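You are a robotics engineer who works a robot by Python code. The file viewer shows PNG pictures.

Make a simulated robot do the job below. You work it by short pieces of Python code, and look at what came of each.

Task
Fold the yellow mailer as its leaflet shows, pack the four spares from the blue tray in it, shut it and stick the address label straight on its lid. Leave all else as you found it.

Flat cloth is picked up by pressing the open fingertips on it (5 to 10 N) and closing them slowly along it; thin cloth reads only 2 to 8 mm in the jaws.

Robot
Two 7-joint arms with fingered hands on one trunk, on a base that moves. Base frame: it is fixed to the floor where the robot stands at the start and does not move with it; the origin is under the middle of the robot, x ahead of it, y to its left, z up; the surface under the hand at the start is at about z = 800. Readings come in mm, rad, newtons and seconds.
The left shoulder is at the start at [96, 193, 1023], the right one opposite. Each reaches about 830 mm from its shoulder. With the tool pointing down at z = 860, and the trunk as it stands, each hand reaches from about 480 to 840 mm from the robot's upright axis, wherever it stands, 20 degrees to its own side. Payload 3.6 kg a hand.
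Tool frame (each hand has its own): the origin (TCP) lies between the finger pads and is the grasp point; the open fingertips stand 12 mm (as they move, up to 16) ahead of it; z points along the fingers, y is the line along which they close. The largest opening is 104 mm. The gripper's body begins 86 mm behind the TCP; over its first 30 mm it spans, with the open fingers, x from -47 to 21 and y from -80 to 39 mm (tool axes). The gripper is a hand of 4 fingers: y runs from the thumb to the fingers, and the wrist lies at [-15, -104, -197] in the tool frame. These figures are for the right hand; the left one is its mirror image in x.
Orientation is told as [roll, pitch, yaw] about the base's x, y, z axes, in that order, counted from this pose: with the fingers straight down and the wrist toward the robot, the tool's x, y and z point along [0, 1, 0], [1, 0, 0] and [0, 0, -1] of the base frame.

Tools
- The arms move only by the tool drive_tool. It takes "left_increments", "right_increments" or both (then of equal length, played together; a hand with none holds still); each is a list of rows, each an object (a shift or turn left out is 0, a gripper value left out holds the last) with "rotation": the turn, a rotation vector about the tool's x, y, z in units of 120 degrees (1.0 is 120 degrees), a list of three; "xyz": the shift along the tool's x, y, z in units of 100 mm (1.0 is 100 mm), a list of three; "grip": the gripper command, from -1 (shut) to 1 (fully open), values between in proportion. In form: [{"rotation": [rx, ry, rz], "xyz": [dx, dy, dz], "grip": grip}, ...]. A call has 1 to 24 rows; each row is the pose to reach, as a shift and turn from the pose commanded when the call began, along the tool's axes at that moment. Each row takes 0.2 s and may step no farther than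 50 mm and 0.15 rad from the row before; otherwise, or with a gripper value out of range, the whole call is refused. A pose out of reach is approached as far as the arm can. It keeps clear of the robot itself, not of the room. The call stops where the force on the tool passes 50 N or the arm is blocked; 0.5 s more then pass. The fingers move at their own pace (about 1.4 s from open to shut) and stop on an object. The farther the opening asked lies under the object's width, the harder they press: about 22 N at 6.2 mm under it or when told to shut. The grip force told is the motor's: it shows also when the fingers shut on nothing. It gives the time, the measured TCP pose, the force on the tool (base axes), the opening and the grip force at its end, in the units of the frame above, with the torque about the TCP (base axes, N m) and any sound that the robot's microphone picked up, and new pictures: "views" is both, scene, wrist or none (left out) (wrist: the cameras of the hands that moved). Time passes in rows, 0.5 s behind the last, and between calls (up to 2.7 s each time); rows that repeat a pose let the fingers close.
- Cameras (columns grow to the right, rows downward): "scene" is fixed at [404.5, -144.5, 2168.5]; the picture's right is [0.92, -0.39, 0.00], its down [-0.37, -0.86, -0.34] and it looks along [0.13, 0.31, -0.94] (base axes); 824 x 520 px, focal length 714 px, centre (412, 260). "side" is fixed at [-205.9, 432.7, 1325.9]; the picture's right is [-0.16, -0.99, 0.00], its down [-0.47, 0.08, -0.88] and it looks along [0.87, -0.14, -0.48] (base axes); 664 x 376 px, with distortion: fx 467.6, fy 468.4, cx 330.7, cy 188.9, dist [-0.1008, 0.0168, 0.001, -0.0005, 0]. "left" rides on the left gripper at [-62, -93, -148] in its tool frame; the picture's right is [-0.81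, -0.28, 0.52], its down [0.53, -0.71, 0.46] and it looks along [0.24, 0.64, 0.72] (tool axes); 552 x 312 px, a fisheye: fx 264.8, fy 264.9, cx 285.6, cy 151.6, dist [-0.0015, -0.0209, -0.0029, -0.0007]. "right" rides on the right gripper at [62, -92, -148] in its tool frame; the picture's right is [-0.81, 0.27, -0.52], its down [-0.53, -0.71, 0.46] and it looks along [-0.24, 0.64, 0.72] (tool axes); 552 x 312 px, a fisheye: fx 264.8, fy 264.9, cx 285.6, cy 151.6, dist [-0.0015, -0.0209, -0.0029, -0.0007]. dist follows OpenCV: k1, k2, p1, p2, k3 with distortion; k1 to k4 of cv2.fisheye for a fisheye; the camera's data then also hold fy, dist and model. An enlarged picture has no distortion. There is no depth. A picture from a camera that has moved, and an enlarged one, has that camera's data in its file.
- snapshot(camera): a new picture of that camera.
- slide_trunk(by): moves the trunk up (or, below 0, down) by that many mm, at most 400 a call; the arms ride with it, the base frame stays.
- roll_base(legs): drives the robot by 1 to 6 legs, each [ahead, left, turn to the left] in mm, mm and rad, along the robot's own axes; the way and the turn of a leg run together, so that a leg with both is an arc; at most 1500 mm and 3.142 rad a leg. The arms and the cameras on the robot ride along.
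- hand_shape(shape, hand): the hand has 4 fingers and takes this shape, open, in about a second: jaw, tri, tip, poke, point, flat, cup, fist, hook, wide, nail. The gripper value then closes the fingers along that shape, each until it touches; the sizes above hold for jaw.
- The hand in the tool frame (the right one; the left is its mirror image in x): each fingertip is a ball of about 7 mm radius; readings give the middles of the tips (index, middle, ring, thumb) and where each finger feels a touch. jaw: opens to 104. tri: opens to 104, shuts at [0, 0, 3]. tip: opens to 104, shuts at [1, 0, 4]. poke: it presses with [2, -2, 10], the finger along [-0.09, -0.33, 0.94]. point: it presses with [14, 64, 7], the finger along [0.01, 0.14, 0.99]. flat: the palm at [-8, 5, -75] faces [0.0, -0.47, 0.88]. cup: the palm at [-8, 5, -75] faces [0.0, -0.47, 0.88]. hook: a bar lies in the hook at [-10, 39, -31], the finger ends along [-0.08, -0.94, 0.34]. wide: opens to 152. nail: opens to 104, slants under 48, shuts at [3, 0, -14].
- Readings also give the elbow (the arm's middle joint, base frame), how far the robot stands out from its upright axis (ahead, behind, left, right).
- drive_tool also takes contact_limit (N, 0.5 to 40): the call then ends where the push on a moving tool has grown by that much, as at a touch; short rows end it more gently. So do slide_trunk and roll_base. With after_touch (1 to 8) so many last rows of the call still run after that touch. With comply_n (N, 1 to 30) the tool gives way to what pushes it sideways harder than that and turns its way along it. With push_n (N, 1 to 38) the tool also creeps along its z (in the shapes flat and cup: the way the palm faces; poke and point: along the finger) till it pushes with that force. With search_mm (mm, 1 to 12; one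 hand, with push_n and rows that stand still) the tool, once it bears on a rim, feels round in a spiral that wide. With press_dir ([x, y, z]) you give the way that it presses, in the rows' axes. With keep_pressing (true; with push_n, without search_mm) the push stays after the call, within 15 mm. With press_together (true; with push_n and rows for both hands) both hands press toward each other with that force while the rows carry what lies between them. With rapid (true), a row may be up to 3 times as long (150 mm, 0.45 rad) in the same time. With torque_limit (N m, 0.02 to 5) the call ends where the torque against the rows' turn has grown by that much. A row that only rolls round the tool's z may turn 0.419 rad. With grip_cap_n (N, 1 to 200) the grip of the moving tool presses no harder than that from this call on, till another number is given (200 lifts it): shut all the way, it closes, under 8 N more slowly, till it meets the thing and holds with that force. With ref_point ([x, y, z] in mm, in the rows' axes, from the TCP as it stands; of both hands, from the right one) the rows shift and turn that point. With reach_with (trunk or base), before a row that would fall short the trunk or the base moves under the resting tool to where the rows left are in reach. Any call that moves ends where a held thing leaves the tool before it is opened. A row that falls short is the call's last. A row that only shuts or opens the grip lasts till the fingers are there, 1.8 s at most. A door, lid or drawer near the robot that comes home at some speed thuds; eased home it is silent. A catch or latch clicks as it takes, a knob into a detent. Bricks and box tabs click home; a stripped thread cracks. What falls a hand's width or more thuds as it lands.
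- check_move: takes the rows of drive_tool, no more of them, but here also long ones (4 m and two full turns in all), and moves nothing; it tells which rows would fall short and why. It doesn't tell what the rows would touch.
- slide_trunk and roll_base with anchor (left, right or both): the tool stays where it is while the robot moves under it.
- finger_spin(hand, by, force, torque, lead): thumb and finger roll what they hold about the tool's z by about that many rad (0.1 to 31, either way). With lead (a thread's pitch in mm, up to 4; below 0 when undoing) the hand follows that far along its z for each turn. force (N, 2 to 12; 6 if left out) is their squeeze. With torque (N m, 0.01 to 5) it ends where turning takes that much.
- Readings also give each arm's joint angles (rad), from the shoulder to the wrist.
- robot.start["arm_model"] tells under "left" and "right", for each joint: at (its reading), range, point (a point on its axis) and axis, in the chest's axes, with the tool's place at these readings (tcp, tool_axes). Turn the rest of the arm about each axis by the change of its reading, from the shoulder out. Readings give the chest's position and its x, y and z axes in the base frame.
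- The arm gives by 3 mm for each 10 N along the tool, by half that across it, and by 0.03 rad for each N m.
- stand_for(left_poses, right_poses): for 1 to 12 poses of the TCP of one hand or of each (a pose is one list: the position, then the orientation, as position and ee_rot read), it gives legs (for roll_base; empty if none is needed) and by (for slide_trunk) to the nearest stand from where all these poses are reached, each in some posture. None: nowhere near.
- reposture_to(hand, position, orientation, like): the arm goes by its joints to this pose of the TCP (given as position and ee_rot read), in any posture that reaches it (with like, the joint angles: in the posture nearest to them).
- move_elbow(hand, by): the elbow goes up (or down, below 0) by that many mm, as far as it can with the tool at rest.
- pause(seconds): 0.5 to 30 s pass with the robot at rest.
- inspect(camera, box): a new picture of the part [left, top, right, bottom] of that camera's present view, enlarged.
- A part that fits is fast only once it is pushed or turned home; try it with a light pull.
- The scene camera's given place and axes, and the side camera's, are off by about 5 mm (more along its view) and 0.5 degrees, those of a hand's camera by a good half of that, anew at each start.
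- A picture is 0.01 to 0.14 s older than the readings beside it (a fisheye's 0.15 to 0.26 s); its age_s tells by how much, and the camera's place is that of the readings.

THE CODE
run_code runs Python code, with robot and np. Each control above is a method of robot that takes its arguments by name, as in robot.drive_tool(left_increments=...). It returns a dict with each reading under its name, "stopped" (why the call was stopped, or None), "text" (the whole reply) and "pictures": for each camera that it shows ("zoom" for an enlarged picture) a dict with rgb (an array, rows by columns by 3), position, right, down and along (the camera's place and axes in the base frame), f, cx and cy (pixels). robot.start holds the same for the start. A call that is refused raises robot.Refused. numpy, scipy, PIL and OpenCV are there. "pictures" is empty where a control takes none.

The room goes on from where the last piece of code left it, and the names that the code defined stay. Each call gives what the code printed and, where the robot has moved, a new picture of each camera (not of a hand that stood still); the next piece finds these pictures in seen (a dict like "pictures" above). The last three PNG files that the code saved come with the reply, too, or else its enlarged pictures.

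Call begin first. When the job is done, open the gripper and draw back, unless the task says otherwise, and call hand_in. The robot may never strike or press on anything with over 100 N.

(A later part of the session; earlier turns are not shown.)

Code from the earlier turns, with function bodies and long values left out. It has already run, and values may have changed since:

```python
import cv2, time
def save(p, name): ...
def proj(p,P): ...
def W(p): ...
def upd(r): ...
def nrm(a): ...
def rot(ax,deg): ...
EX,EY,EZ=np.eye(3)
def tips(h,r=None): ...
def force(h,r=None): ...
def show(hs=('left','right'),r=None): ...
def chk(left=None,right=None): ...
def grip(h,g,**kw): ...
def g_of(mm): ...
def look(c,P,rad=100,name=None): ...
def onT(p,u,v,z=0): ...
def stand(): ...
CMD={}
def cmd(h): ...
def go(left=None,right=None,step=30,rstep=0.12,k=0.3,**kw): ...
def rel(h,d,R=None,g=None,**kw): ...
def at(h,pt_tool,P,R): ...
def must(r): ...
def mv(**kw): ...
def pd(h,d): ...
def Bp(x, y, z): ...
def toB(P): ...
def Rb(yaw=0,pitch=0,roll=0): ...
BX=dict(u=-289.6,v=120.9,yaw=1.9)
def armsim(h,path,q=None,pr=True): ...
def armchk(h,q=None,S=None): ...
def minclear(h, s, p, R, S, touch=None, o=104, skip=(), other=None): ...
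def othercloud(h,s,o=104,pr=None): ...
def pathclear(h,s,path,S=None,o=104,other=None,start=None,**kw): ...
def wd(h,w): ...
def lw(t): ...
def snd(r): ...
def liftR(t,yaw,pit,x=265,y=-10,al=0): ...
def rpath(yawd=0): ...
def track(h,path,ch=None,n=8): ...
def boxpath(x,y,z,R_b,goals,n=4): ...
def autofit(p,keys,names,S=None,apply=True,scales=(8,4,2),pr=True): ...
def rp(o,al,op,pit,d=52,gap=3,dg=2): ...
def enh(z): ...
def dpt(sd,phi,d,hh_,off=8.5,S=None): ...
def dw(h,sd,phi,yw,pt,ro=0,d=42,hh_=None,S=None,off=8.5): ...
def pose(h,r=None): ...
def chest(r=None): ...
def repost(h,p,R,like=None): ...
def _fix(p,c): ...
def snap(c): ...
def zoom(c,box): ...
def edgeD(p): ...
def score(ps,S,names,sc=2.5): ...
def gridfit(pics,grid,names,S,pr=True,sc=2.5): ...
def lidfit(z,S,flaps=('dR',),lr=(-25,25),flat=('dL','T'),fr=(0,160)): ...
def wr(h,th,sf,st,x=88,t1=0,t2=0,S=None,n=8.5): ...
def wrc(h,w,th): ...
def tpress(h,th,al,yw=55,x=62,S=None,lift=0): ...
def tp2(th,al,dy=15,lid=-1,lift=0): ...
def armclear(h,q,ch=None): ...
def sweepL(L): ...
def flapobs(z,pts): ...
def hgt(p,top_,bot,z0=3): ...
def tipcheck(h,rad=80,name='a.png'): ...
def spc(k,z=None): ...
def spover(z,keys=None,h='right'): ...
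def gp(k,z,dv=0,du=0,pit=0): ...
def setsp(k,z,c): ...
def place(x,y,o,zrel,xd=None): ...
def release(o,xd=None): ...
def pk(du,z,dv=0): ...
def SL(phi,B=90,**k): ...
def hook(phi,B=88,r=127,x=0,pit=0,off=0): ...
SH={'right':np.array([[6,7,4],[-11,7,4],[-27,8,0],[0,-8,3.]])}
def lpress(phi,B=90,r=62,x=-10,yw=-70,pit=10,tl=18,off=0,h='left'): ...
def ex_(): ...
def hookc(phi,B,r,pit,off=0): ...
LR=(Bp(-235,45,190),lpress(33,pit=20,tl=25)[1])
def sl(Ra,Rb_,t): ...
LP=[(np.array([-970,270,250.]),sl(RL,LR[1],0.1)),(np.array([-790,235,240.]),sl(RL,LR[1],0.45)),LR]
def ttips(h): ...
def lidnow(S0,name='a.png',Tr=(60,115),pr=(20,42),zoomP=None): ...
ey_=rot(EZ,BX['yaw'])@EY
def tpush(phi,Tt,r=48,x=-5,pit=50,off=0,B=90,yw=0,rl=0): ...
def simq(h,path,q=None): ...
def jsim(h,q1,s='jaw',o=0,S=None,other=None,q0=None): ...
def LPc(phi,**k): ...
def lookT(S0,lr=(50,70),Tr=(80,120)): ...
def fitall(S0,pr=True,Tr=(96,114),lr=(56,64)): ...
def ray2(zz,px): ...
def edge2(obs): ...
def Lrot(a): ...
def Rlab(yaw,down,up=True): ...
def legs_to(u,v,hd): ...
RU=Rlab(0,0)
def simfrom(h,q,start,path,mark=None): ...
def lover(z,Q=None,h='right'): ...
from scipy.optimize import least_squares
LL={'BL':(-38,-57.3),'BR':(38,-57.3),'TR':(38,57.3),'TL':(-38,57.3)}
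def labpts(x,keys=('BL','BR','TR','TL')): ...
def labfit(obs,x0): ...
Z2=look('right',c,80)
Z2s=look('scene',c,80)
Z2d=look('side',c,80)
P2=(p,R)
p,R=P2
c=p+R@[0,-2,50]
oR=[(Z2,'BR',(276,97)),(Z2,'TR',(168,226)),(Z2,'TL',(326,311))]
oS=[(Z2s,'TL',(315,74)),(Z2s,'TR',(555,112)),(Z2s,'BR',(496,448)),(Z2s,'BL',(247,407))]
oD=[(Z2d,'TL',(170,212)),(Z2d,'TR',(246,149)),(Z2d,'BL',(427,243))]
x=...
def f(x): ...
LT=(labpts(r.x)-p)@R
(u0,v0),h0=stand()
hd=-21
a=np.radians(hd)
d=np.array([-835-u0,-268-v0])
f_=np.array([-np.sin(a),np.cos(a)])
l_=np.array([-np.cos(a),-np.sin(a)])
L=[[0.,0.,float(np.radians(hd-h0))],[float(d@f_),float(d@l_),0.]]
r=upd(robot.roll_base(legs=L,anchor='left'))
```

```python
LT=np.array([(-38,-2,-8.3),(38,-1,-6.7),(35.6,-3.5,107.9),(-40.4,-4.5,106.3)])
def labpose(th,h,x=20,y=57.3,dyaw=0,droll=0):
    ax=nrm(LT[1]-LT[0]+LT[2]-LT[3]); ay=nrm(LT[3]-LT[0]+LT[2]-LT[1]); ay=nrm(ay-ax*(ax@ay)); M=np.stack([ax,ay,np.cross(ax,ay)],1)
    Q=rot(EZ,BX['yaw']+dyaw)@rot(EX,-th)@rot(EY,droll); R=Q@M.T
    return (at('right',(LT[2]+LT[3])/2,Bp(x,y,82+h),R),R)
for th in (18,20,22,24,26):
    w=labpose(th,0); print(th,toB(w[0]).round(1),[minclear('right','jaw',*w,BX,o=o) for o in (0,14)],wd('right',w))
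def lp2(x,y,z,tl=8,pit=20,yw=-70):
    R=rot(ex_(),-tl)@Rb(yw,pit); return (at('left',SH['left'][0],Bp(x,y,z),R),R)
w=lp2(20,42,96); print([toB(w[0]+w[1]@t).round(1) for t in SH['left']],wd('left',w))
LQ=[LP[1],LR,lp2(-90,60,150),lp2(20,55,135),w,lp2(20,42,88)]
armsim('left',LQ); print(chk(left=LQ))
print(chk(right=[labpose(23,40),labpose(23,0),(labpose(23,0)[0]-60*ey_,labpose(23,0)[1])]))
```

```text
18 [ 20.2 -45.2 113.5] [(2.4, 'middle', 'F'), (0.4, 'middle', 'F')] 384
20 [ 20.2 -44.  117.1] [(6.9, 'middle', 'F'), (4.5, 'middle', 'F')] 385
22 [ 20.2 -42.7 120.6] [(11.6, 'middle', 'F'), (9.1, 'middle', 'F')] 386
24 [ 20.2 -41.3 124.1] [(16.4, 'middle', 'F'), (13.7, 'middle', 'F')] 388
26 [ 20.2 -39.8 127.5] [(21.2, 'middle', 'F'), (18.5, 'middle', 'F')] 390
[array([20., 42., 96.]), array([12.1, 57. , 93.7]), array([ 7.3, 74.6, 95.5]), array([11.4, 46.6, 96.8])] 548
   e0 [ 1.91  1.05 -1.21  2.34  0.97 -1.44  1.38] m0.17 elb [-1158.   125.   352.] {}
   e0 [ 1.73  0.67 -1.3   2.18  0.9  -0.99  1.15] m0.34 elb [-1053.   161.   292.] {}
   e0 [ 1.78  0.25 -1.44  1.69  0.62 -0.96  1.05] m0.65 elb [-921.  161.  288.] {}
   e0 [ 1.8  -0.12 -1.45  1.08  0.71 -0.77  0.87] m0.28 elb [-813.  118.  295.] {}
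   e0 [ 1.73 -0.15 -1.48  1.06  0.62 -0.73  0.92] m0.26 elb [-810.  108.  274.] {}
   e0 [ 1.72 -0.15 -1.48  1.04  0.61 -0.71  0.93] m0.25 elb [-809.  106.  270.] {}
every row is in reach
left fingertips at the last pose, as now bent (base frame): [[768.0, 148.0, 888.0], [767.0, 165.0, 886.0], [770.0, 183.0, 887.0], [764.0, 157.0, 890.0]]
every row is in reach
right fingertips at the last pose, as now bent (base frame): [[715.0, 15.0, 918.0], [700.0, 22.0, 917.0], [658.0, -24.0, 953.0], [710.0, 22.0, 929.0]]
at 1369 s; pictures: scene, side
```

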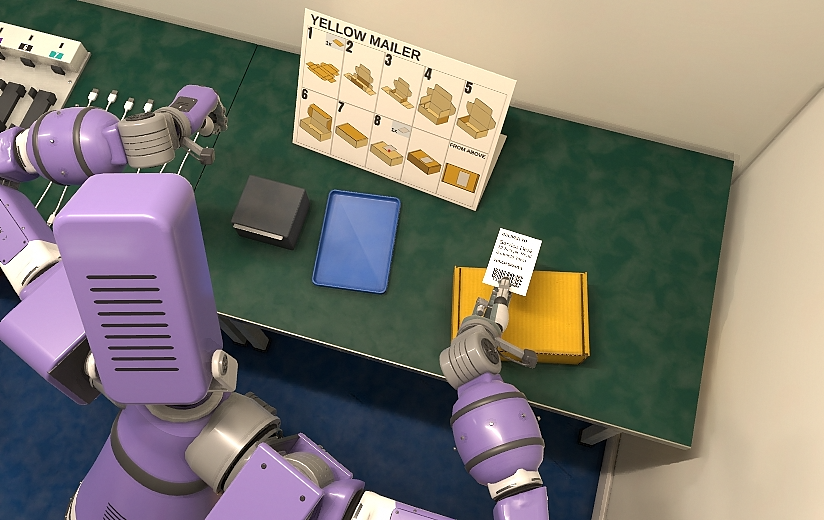

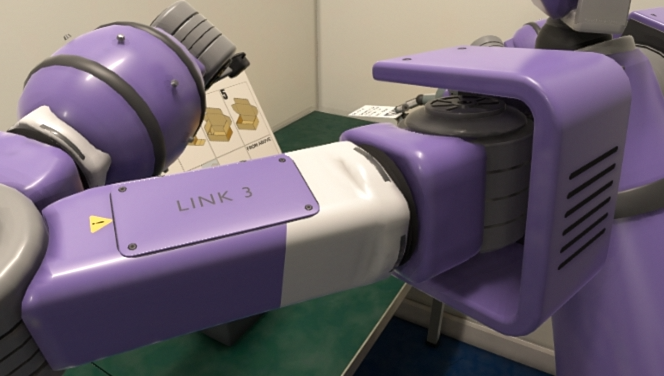

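```python
mv(right=[labpose(22,55),labpose(22,12)],step=15,rstep=0.06); show('right')
mv(left=[LP[1],LR],step=25); mv(left=[lp2(-110,70,125)],step=20); show('left'); armchk('left'); robot.pause(seconds=0.6)
def labnow():
    p,R=pose('right'); return p+LT@R.T
TGT=np.array([Bp(20+a,b,82-(57.3-b)*0.031-0.7) for a,b in [LL[k] for k in ('BL','BR','TR','TL')]])
def l3(name=('a.png','b.png','c.png')):
    zs=look('scene',Bp(0,0,90),110); zl=look('left',Bp(20,20,95),75); zr=look('right',Bp(20,20,95),85)
    for z,n in zip((zs,zl,zr),name):
        im=z['rgb'].copy()
        for Q,c in ((labnow(),(255,0,255)),(TGT,(0,0,255))): cv2.polylines(im,[np.round(proj(z,W(Q))*8).astype(np.int32)],True,c,1,cv2.LINE_AA,3)
        save(im,n)
    return zs,zl,zr
zs,zl,zr=l3()
```

```text
R p [-342.11  109.72  133.1 ] z [-0.19, 0.9, -0.39] y [0.1, -0.38, -0.92] F [0.15 0.77 0.6 ] open 0.0 gf 8.3 elb [-321. -312.  371.]
  > right_touch: [[7.8, -2.3, 3.8], [-9.5, -3.0, 3.5], -, [-0.6, -2.3, 2.7]]
L p [-505.37  192.97  128.  ] z [0.31, 0.06, -0.95] y [0.78, 0.55, 0.29] F [ 0.51  0.16 -0.1 ] open 0.0 gf 22.2 elb [-949.  161.  271.]
  > right_touch: [[8.1, -1.4, 3.6], [-8.5, -1.9, 3.6], -, [-0.3, -2.3, 2.8]]
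  arm left [ 1.72  0.32 -1.44  1.74  0.58 -0.93  1.03] elb [-944.  162.  271.] {}
at 1378 s; pictures: scene, right, left, side, a.png, b.png, c.png
```

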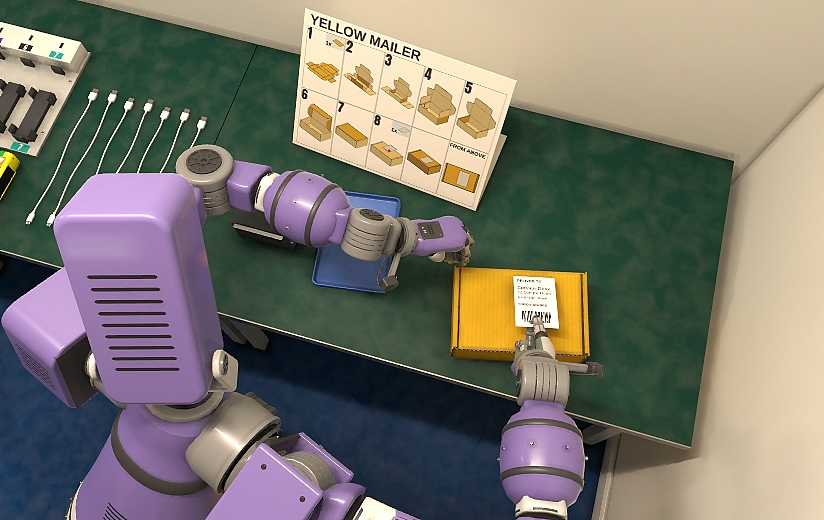

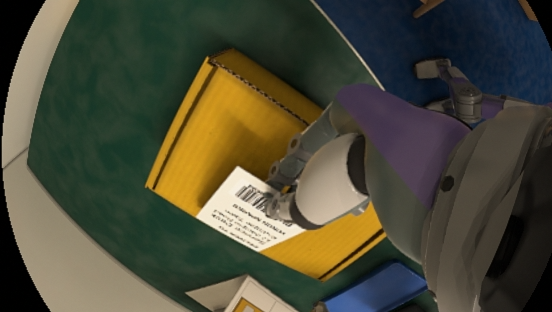

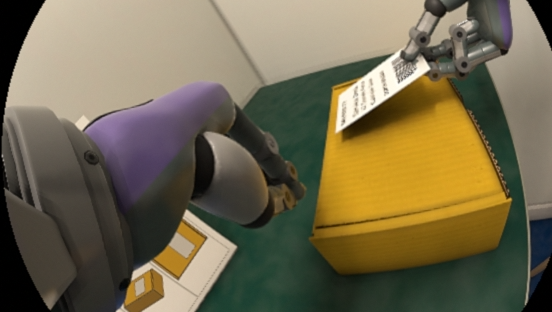

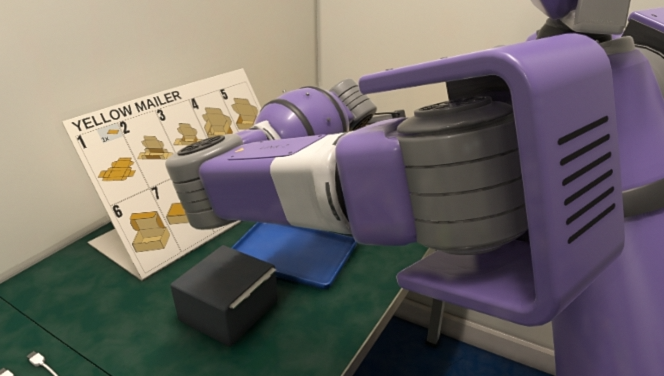

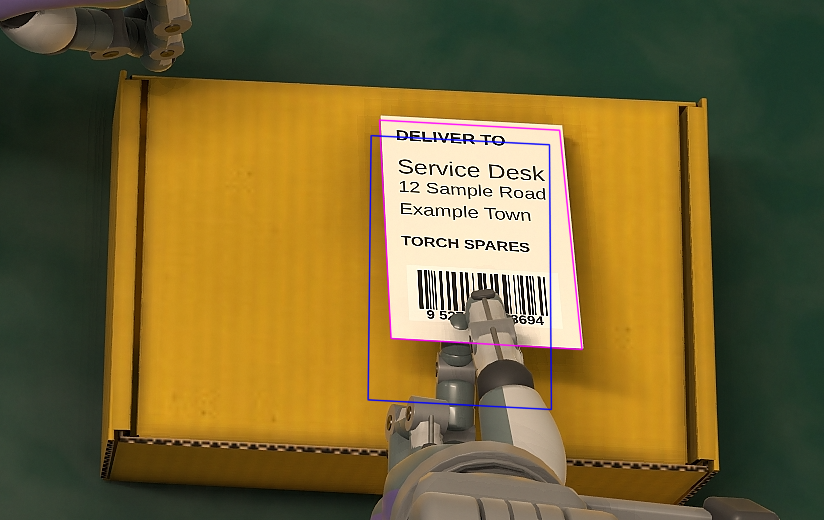

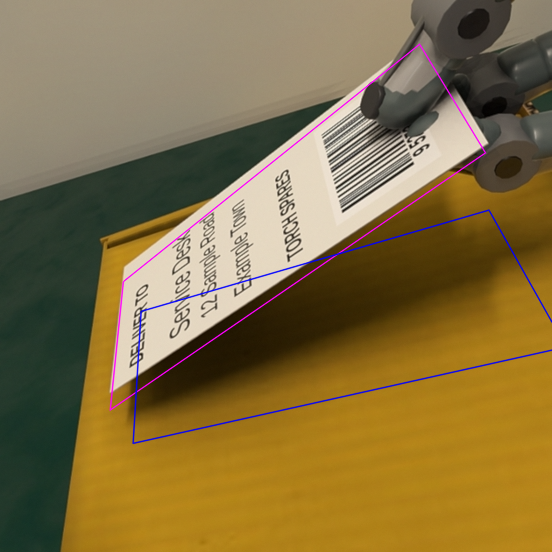

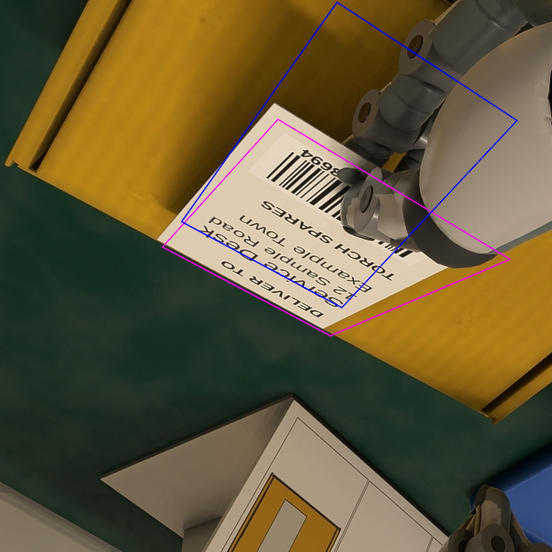

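```python
o=[(zs,'TL',(380,116)),(zs,'TR',(563,125)),(zs,'BR',(584,349)),(zs,'BL',(390,338)),(zl,'TL',(111,392)),(zl,'TR',(124,268)),(zl,'BL',(487,144))]
c=labnow().mean(0)
x=labfit(o,[*c,13,-22,0]); print([toB(q).round(1) for q in labpts(x)])
x2=labfit(o+[(zr,'BR',(274,103)),(zr,'TR',(161,243)),(zr,'TL',(325,329))],[*c,13,-22,0]); print([toB(q).round(1) for q in labpts(x2)])
print([toB(q).round(1) for q in labnow()])
C=np.array([onT(zs,*q,82) for q in [(122,72),(706,100),(719,470),(104,438)]]); print([toB(q).round(1) for q in C])
print([toB(onT(zs,*q,82)).round(1) for q in [(150,78),(679,102)]],[toB(onT(zl,*q,82)).round(1) for q in [(103,250),(62,548)]])
```

```text
[-352.3  154.5  120.1   12.1  -21.    -0.9] res 1.9
[array([-17. , -47.5, 140.1]), array([ 59. , -48.3, 141.2]), array([ 60.7,  58.7, 100.1]), array([-15.3,  59.4,  99. ])]
[-350.8  154.7  117.3   12.6  -20.8    0.9] res 3.0
[array([-15. , -47.7, 138.2]), array([ 61. , -48.6, 137.1]), array([61.7, 58.5, 96.4]), array([-14.3,  59.4,  97.5])]
[array([-16.7, -46.6, 137.7]), array([ 59.3, -47. , 137.6]), array([59.8, 59.4, 94.8]), array([-16.2,  59.8,  95. ])]
[array([-124.9,   79.8,   82. ]), array([125.2,  80.6,  82. ]), array([125.9, -80.3,  82. ]), array([-127. ,  -80.6,   82. ])]
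[array([-112.8,   77.8,   82. ]), array([113.7,  79.1,  82. ])] [array([116.3,  76.2,  82. ]), array([-58.2,  76.8,  82. ])]
at 1378 s; pictures: none, as the robot has not moved
```

```python
LK=dict(x=17.8,y=55.8,dyaw=0.5)
r=go(right=[labpose(23.5,8,**LK),labpose(23.5,1,**LK)],step=2,contact_limit=2); show('right'); snd(r); robot.pause(seconds=0.6)
zs,zl,zr=l3()
```

```text
R p [-343.87  105.7   123.7 ] z [-0.19, 0.89, -0.42] y [0.11, -0.41, -0.91] F [-0.42  0.04  0.7 ] open 0.0 gf 8.0 elb [-319. -307.  372.]
  > right_touch: [[6.9, -1.0, 3.5], [-9.3, -2.4, 2.7], -, [0.0, -2.0, 2.7]]
at 1380 s; pictures: scene, right, side, a.png, b.png, c.png
```

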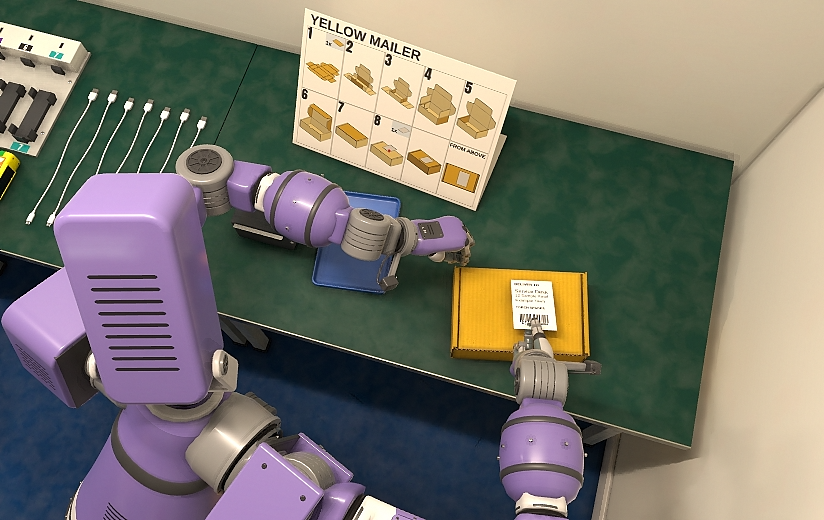

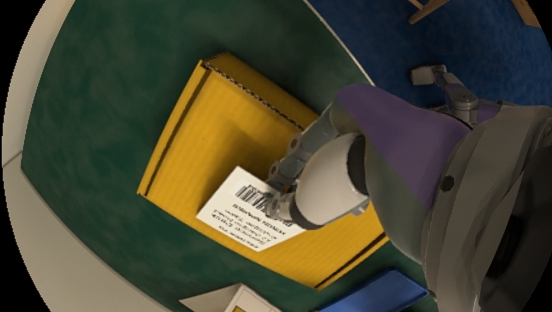

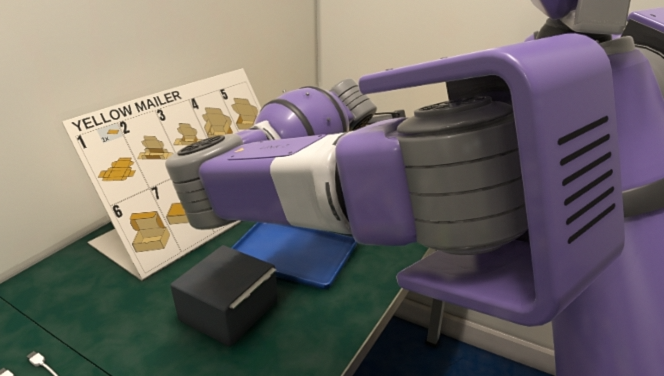

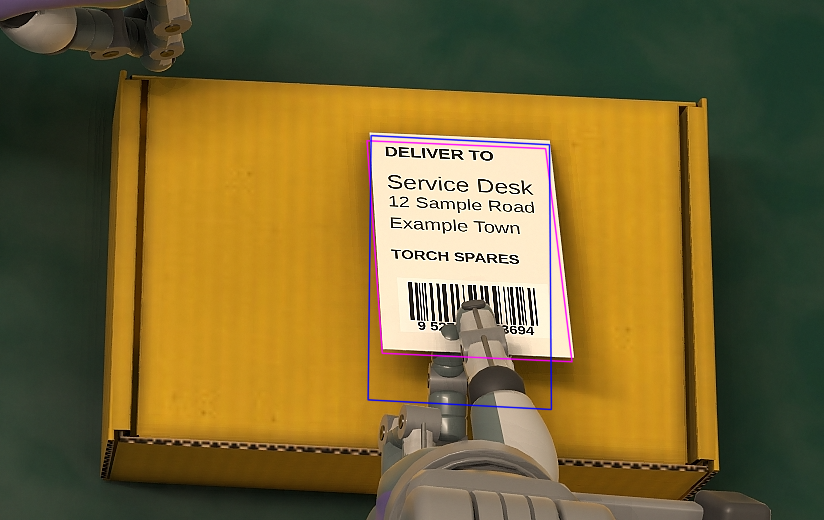

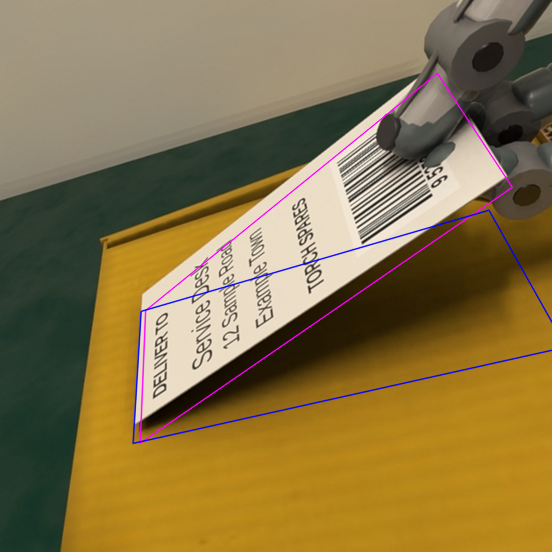

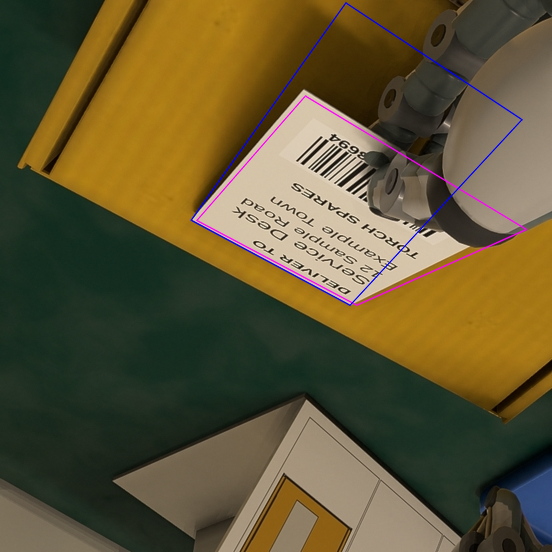

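```python
r=go(right=[labpose(23.5,-4.5,**LK)],step=1,contact_limit=2.5); show('right'); snd(r); robot.pause(seconds=0.6)
zl=look('left',Bp(20,35,90),45); save(enh(zl),'d.png')
oc=othercloud('right','jaw',0)
LQ=[lp2(-40,55,128),lp2(20,44,118)]
print(pathclear('left','jaw',LQ+[lp2(20,42,97)],o=0,other=oc,skip=('lid','B')))
mv(left=LQ,step=15); show(); robot.pause(seconds=0.5)
zs=look('scene',Bp(0,0,90),110); save(zs,'a.png'); zr=look('right',Bp(20,30,95),60); save(enh(zr),'b.png')
```

```text
R p [-343.43  107.22  117.8 ] z [-0.19, 0.89, -0.42] y [0.11, -0.41, -0.91] F [0.11 0.34 0.1 ] open 0.0 gf 7.8 elb [-316. -309.  373.]
  > right_touch: [[8.6, -0.5, 4.1], [-9.3, -1.4, 1.7], -, [-1.1, -2.2, 3.4]]
(32.7, 'thumb', 'sL', 0, 21)
L p [-369.96  195.92  119.8 ] z [0.31, 0.06, -0.95] y [0.78, 0.55, 0.29] F [0.61 0.36 0.6 ] open 0.0 gf 22.2 elb [-814.  118.  295.]
R p [-343.57  107.24  117.8 ] z [-0.19, 0.89, -0.42] y [0.11, -0.41, -0.91] F [-0.7   0.07  0.3 ] open 0.0 gf 7.7 elb [-316. -309.  373.]
  > right_touch: [[7.9, -1.2, 4.1], [-9.0, -1.9, 1.9], -, [-1.2, -1.8, 2.6]]
at 1385 s; pictures: scene, right, left, side, d.png, a.png, b.png
```

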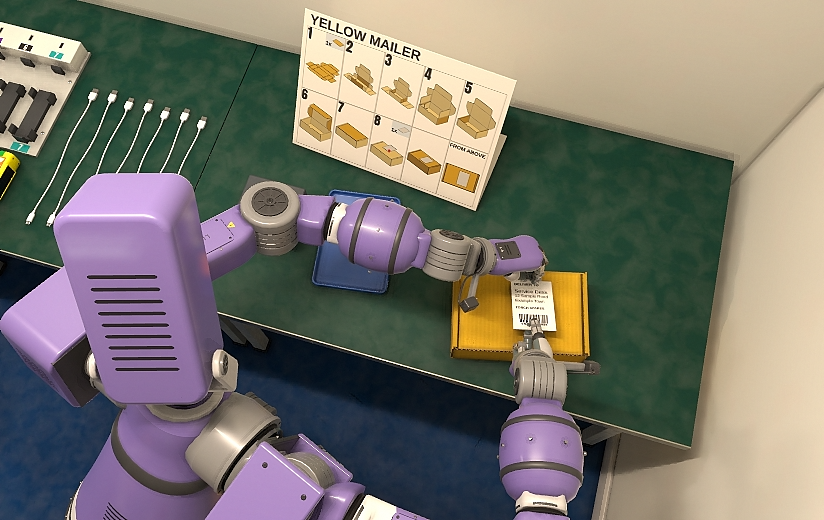

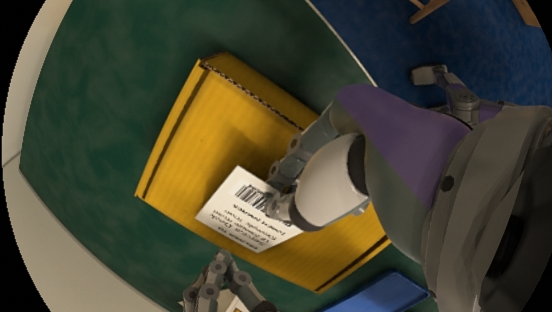

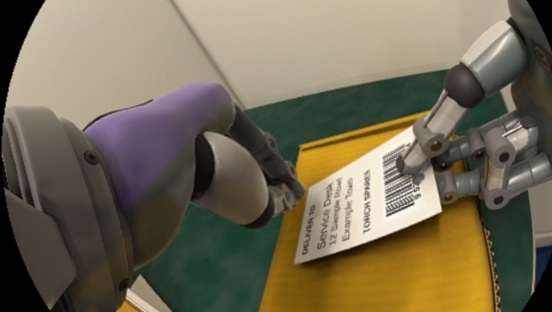

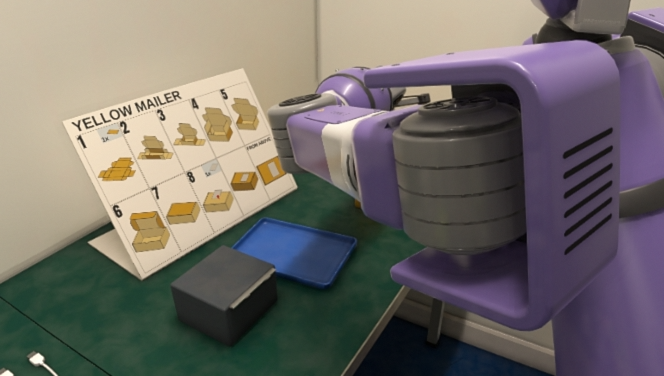

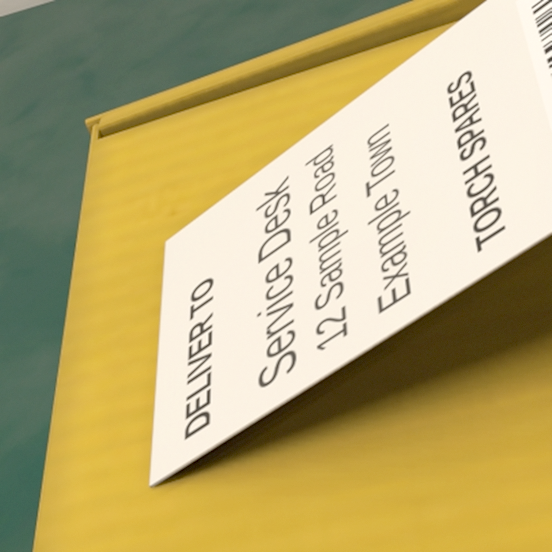

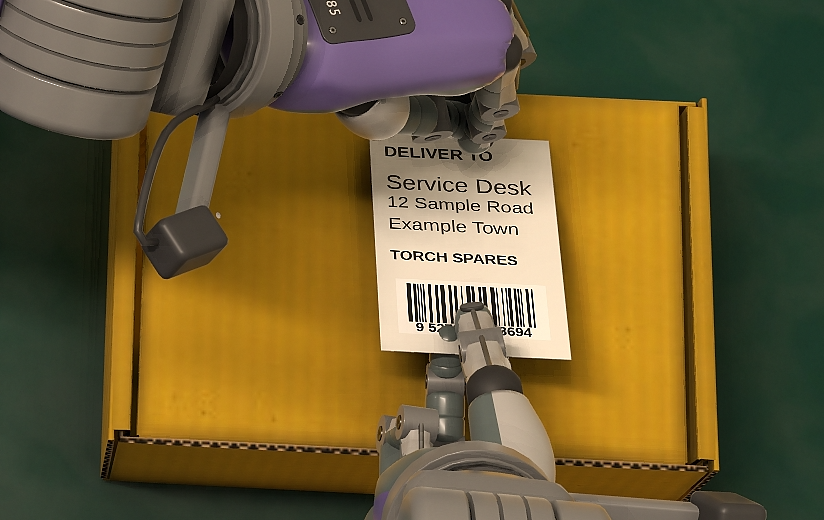

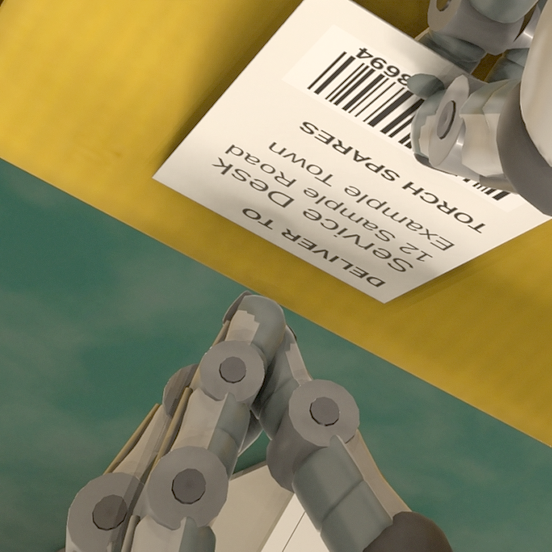

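```python
w=lp2(20,41,103,tl=-3); print([toB(w[0]+w[1]@t).round(1) for t in SH['left']],chk(left=[w,lp2(20,41,86,tl=-3)]))
mv(left=[lp2(20,41,112,tl=-3)],step=5,rstep=0.05); must(go(left=w,step=3,contact_limit=2))
r=go(left=lp2(20,41,92,tl=-3),step=1,contact_limit=1.8); show(); print([toB(t).round(1) for t in tips('left')])
r=rel('left',[0,0,0],push_n=3,press_dir=pd('left',[0,0,-1]),keep_pressing=True); show(); snd(r); print([toB(t).round(1) for t in tips('left')])
zs=look('scene',Bp(0,0,90),110); save(zs,'a.png'); zr=look('right',Bp(20,30,95),60); save(enh(zr),'b.png')
```

```text
[array([ 20.,  41., 103.]), array([ 12.1,  56.2, 103.6]), array([  7.3,  73.1, 108.7]), array([ 11.4,  45.3, 104.7])] every row is in reach
left fingertips at the last pose, as now bent (base frame): [[767.0, 146.0, 887.0], [766.0, 163.0, 888.0], [769.0, 181.0, 893.0], [763.0, 154.0, 890.0]]
STOPPED: stopped in row 12 (left hand): the force on the tool changed by as much as was asked; the commanded pose now lies on the row's line, as far along as the tool got
L p [-370.18  191.61   97.9 ] z [0.27, 0.23, -0.93] y [0.79, 0.49, 0.36] F [-0.33  0.25  1.  ] open 0.0 gf 21.8 elb [-809.  106.  282.]
R p [-343.51  107.16  117.8 ] z [-0.19, 0.89, -0.42] y [0.11, -0.41, -0.91] F [-0.16 -1.55 -0.1 ] open 0.0 gf 8.1 elb [-318. -302.  376.]
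  > right_touch: [[7.7, -2.2, 3.8], [-8.4, -1.8, 2.4], -, [0.1, -2.3, 3.0]]
[array([19.7, 40.9, 95.2]), array([11.9, 57.1, 96.4]), array([  7.1,  72.6, 100.7]), array([13.3, 46.6, 98.8])]
L p [-370.76  191.52   97.7 ] z [0.28, 0.23, -0.93] y [0.79, 0.49, 0.36] F [-0.38  0.46  2.2 ] open 0.0 gf 21.9 elb [-811.  107.  281.]
R p [-343.58  107.1   117.9 ] z [-0.19, 0.89, -0.42] y [0.11, -0.41, -0.91] F [-0.08 -0.06 -0.6 ] open 0.0 gf 7.4 elb [-318. -302.  376.]
  > right_touch: [[8.4, -1.2, 3.9], [-9.0, -2.4, 2.3], -, [-0.4, -1.8, 2.6]]
[array([19.1, 40.9, 95.1]), array([11.3, 57.1, 96.2]), array([  6.6,  72.6, 100.5]), array([12.7, 46.6, 98.6])]
at 1391 s; pictures: scene, left, side, a.png, b.png
```

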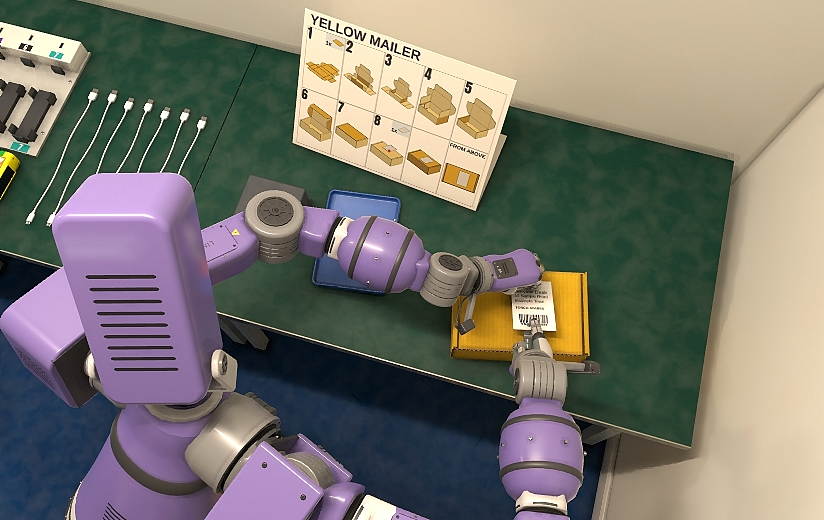

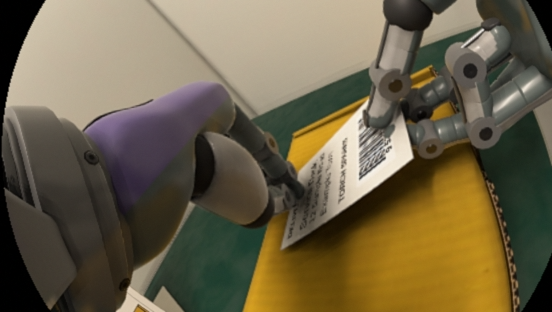

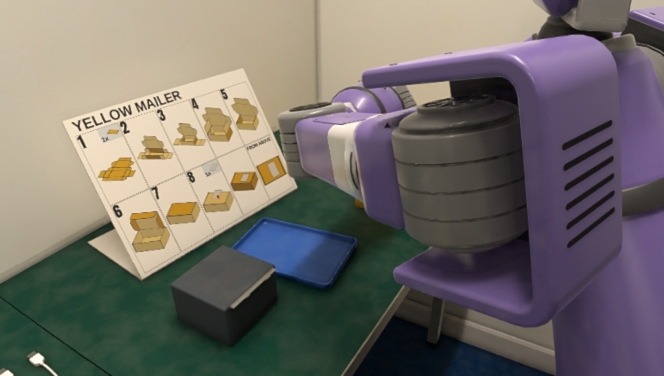

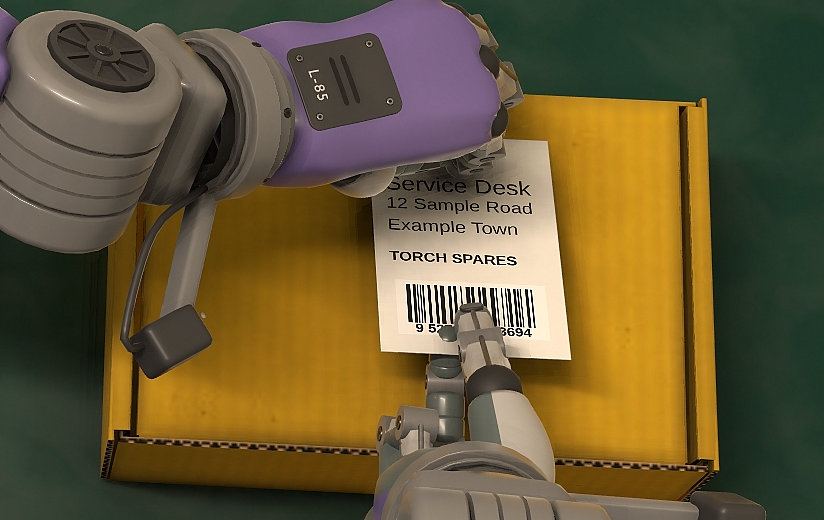

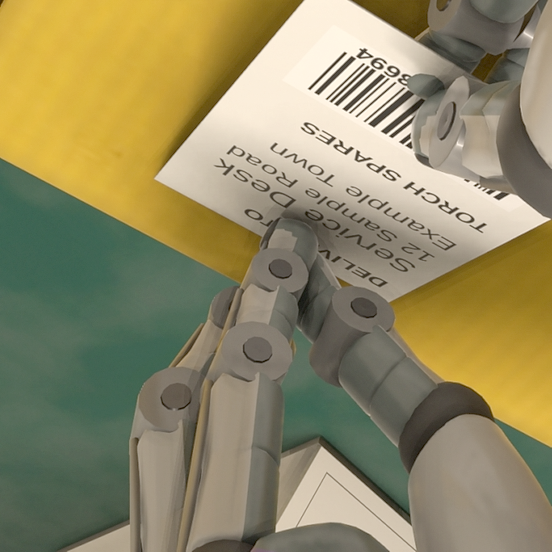

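```python
r=grip('right',g_of(12)); show(); snd(r); robot.pause(seconds=0.8)
zs=look('scene',Bp(0,0,90),110); save(zs,'a.png')
p,R=cmd('right')
r=go(right=[(p-8*ey_+[0,0,0],R)],step=1.5); show(); snd(r)
r=go(right=[(p-18*ey_+[0,0,0],R)],step=1.5); show(); snd(r); r=upd(robot.pause(seconds=1.0))
zs=look('scene',Bp(0,0,90),110); save(zs,'b.png'); zl=look('left',Bp(20,-15,95),60); save(enh(zl),'c.png'); print([toB(t).round(1) for t in tips('left')])
```

```text
L p [-370.74  191.02   96.  ] z [0.28, 0.23, -0.93] y [0.79, 0.49, 0.36] F [-0.98  0.1   1.2 ] open 0.0 gf 22.0 elb [-808.  108.  279.]
R p [-343.51  107.16  117.9 ] z [-0.19, 0.89, -0.42] y [0.11, -0.41, -0.91] F [ 0.41 -0.18  0.2 ] open 13.1 gf 0.1 elb [-318. -302.  376.]
L p [-370.7   191.44   93.2 ] z [0.28, 0.23, -0.93] y [0.79, 0.49, 0.36] F [0.5  0.02 2.5 ] open 0.0 gf 21.7 elb [-809.  109.  283.]
R p [-341.81  101.44  118.1 ] z [-0.19, 0.89, -0.42] y [0.11, -0.41, -0.91] F [-0.17 -0.27  0.  ] open 13.4 gf 0.1 elb [-319. -310.  373.]
L p [-371.15  191.21   90.1 ] z [0.28, 0.23, -0.93] y [0.8, 0.49, 0.36] F [ 0.18 -0.37 -0.4 ] open 0.0 gf 22.0 elb [-810.  105.  279.]
R p [-340.6   90.3  117.9] z [-0.19, 0.89, -0.42] y [0.11, -0.41, -0.91] F [-0.28  0.03  0.1 ] open 13.3 gf 0.2 elb [-320. -325.  370.]
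[array([17.8, 40.9, 86.3]), array([10.5, 57.3, 88. ]), array([ 5.6, 72.6, 92.4]), array([12.1, 47.5, 90. ])]
at 1399 s; pictures: scene, right, left, side, a.png, b.png, c.png
```

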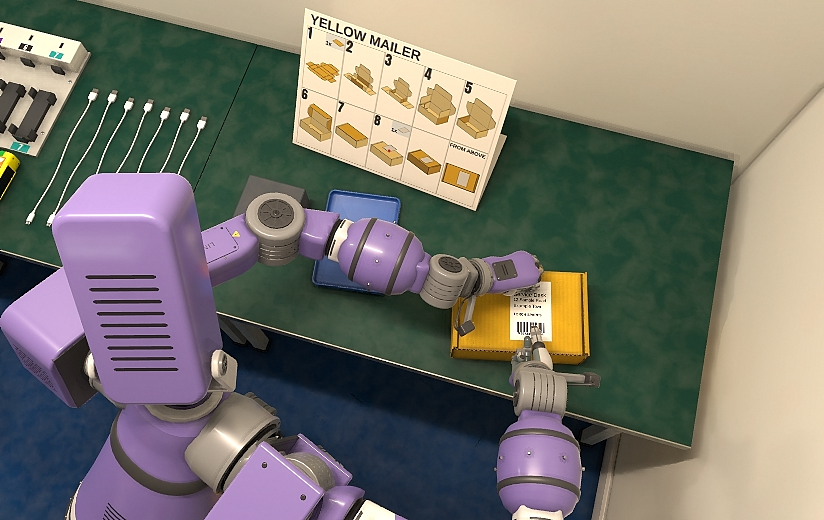

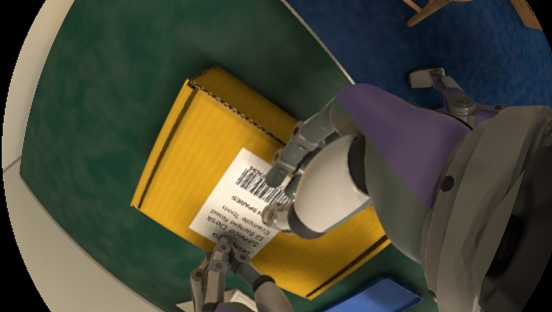

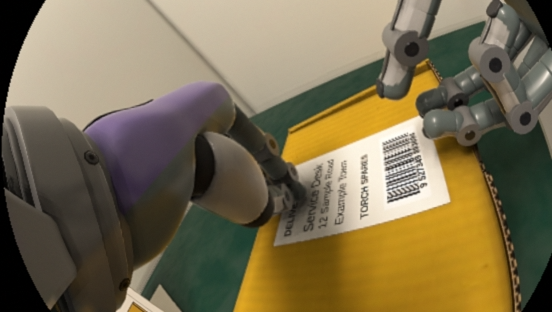

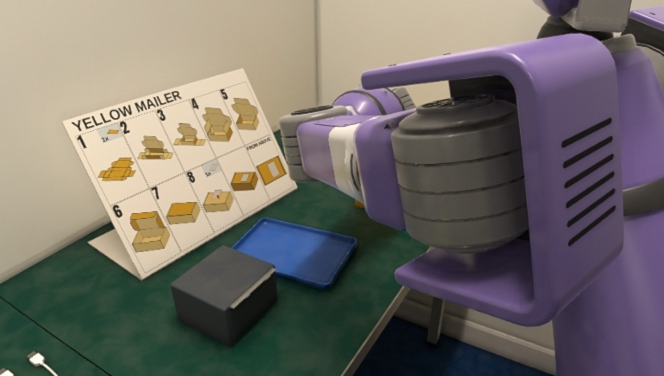

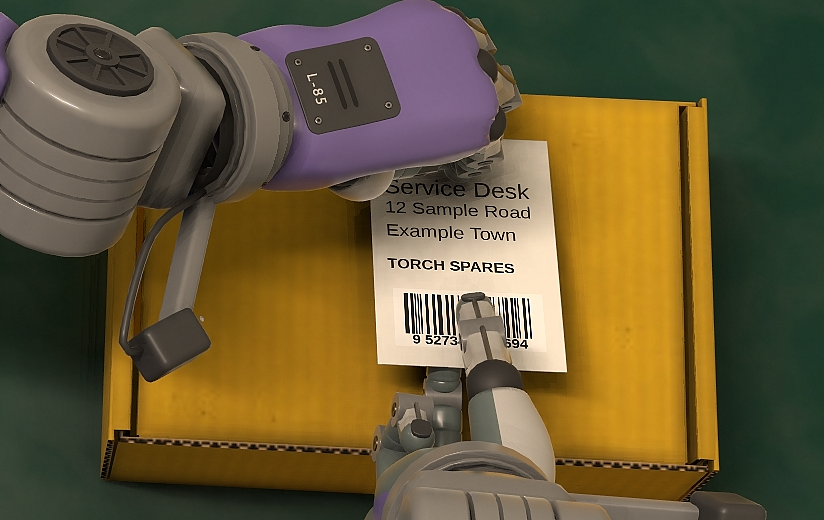

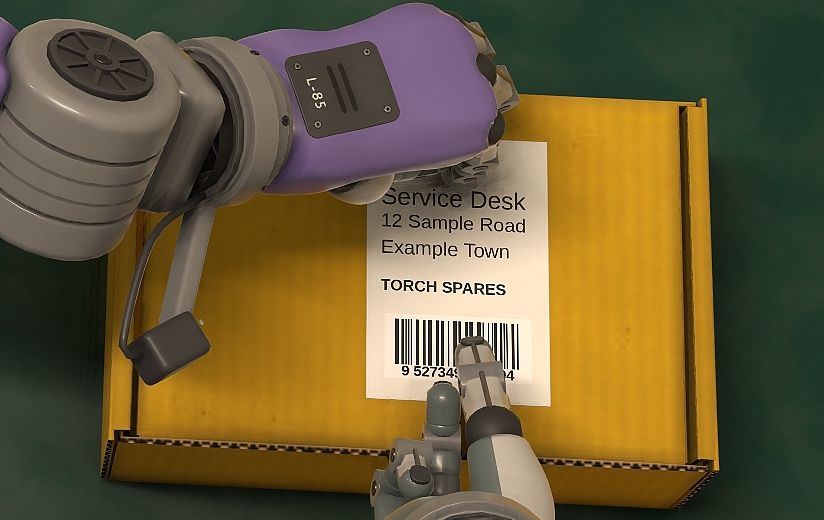

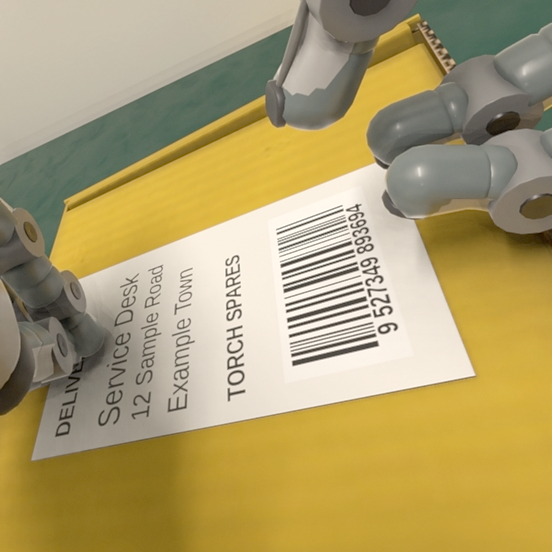

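```python
p,R=cmd('right'); mv(right=[(p-30*ey_+[0,0,8],R),(p-90*ey_+[0,0,25]+20*ex_(),R)],step=12); show()
Q=[toB(onT(zs,*q,h)) for q,h in [((366,398),78),((551,407),78),((547,142),81.3)]]; print(np.round(Q,1))
a=Q[1]-Q[0]; b=Q[2]-Q[1]; print(np.degrees(np.arctan2(a[1],a[0])),np.degrees(np.arctan2(-b[0],b[1])),(Q[0]+Q[2])/2)
robot.pause(seconds=0.5)
zr=look('right',Bp(20,0,80),110); save(enh(zr),'a.png')
```

```text
L p [-371.71  191.26   89.6 ] z [0.28, 0.23, -0.93] y [0.79, 0.49, 0.36] F [-0.53  0.34  3.1 ] open 0.0 gf 22.2 elb [-811.  105.  279.]
R p [-299.73    6.34  141.4 ] z [-0.19, 0.89, -0.42] y [0.11, -0.41, -0.91] F [-0.01 -0.14  0.2 ] open 13.3 gf 0.0 elb [-349. -409.  355.]
[[-18.7 -56.9  78. ]
 [ 58.  -56.6  78. ]
 [ 57.1  58.2  81.3]]
0.23049921626710515 0.4216226013658302 [19.2   0.66 79.65]
at 1402 s; pictures: scene, right, side, a.png
```

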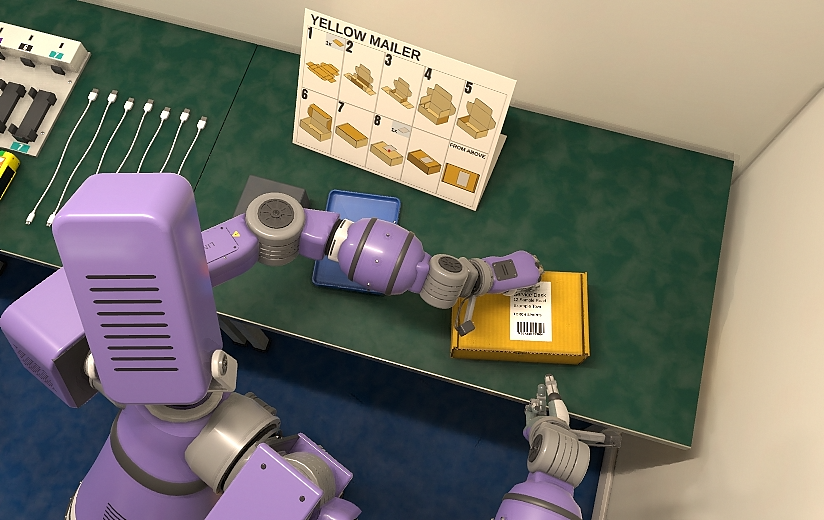

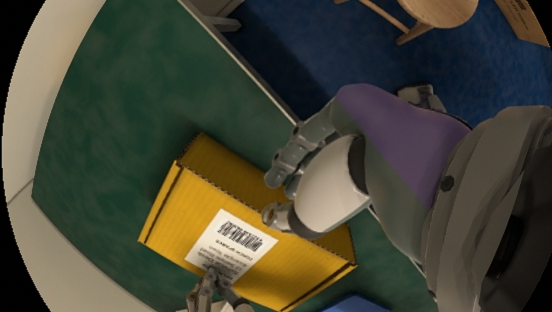

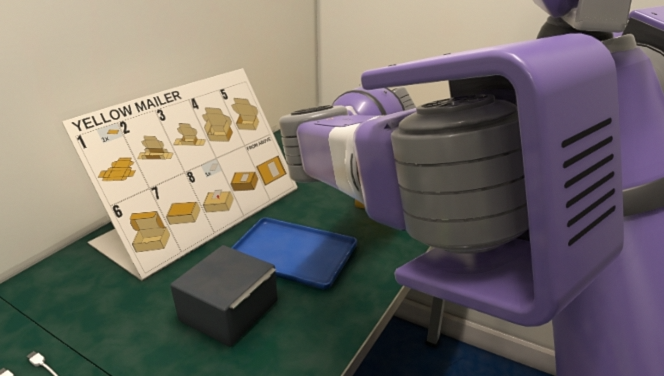

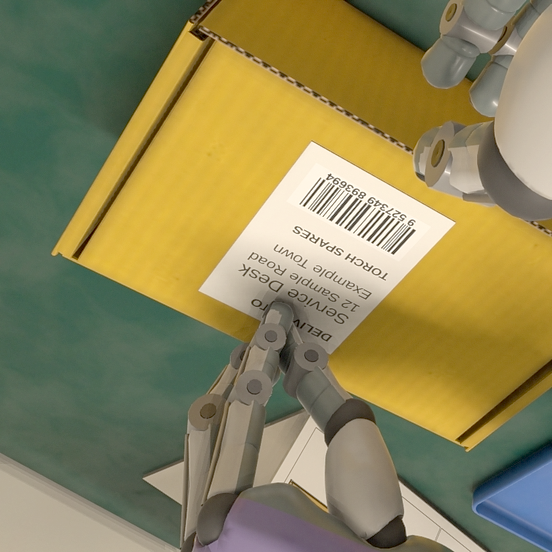

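```python
def dab(x,y,n=9,first=False):
    if not first:
        mv(left=[lp2(x,y,96,tl=0)],step=12)
        r=go(left=lp2(x,y,79,tl=0),step=2,contact_limit=3)
    r=rel('left',[0,0,0],push_n=n,press_dir=pd('left',[0,0,-1]),keep_pressing=True); 
    r2=upd(robot.pause(seconds=1.2)); t=toB(tips('left')[0]); print((x,y),t.round(1),force('left'),r['stopped']); snd(r2)
    CMD['left']=None; p,R=pose('left'); mv(left=(p+[0,0,11],R),step=4)
pts=[(20,0),(20,-42),(-6,-44),(46,-44),(46,0),(46,42),(-4,42),(-4,0)]
print(chk(left=[lp2(x,y,85,tl=0) for x,y in pts]))
dab(20,41,first=True); dab(20,0); dab(20,-42)
zr=look('right',Bp(20,0,80),110); save(enh(zr),'a.png')
```

```text
every row is in reach
left fingertips at the last pose, as now bent (base frame): [[728.0, 119.0, 884.0], [729.0, 137.0, 885.0], [732.0, 154.0, 888.0], [727.0, 128.0, 888.0]]
(20, 41) [18.2 41.  86.4] [0.02 1.56 9.6 ] None
(20, 0) [20.6  0.1 86.2] [0.47 1.16 9.5 ] None
(20, -42) [ 20.1 -42.3  85. ] [-0.32  0.39  9.7 ] None
at 1416 s; pictures: scene, left, side, a.png
```

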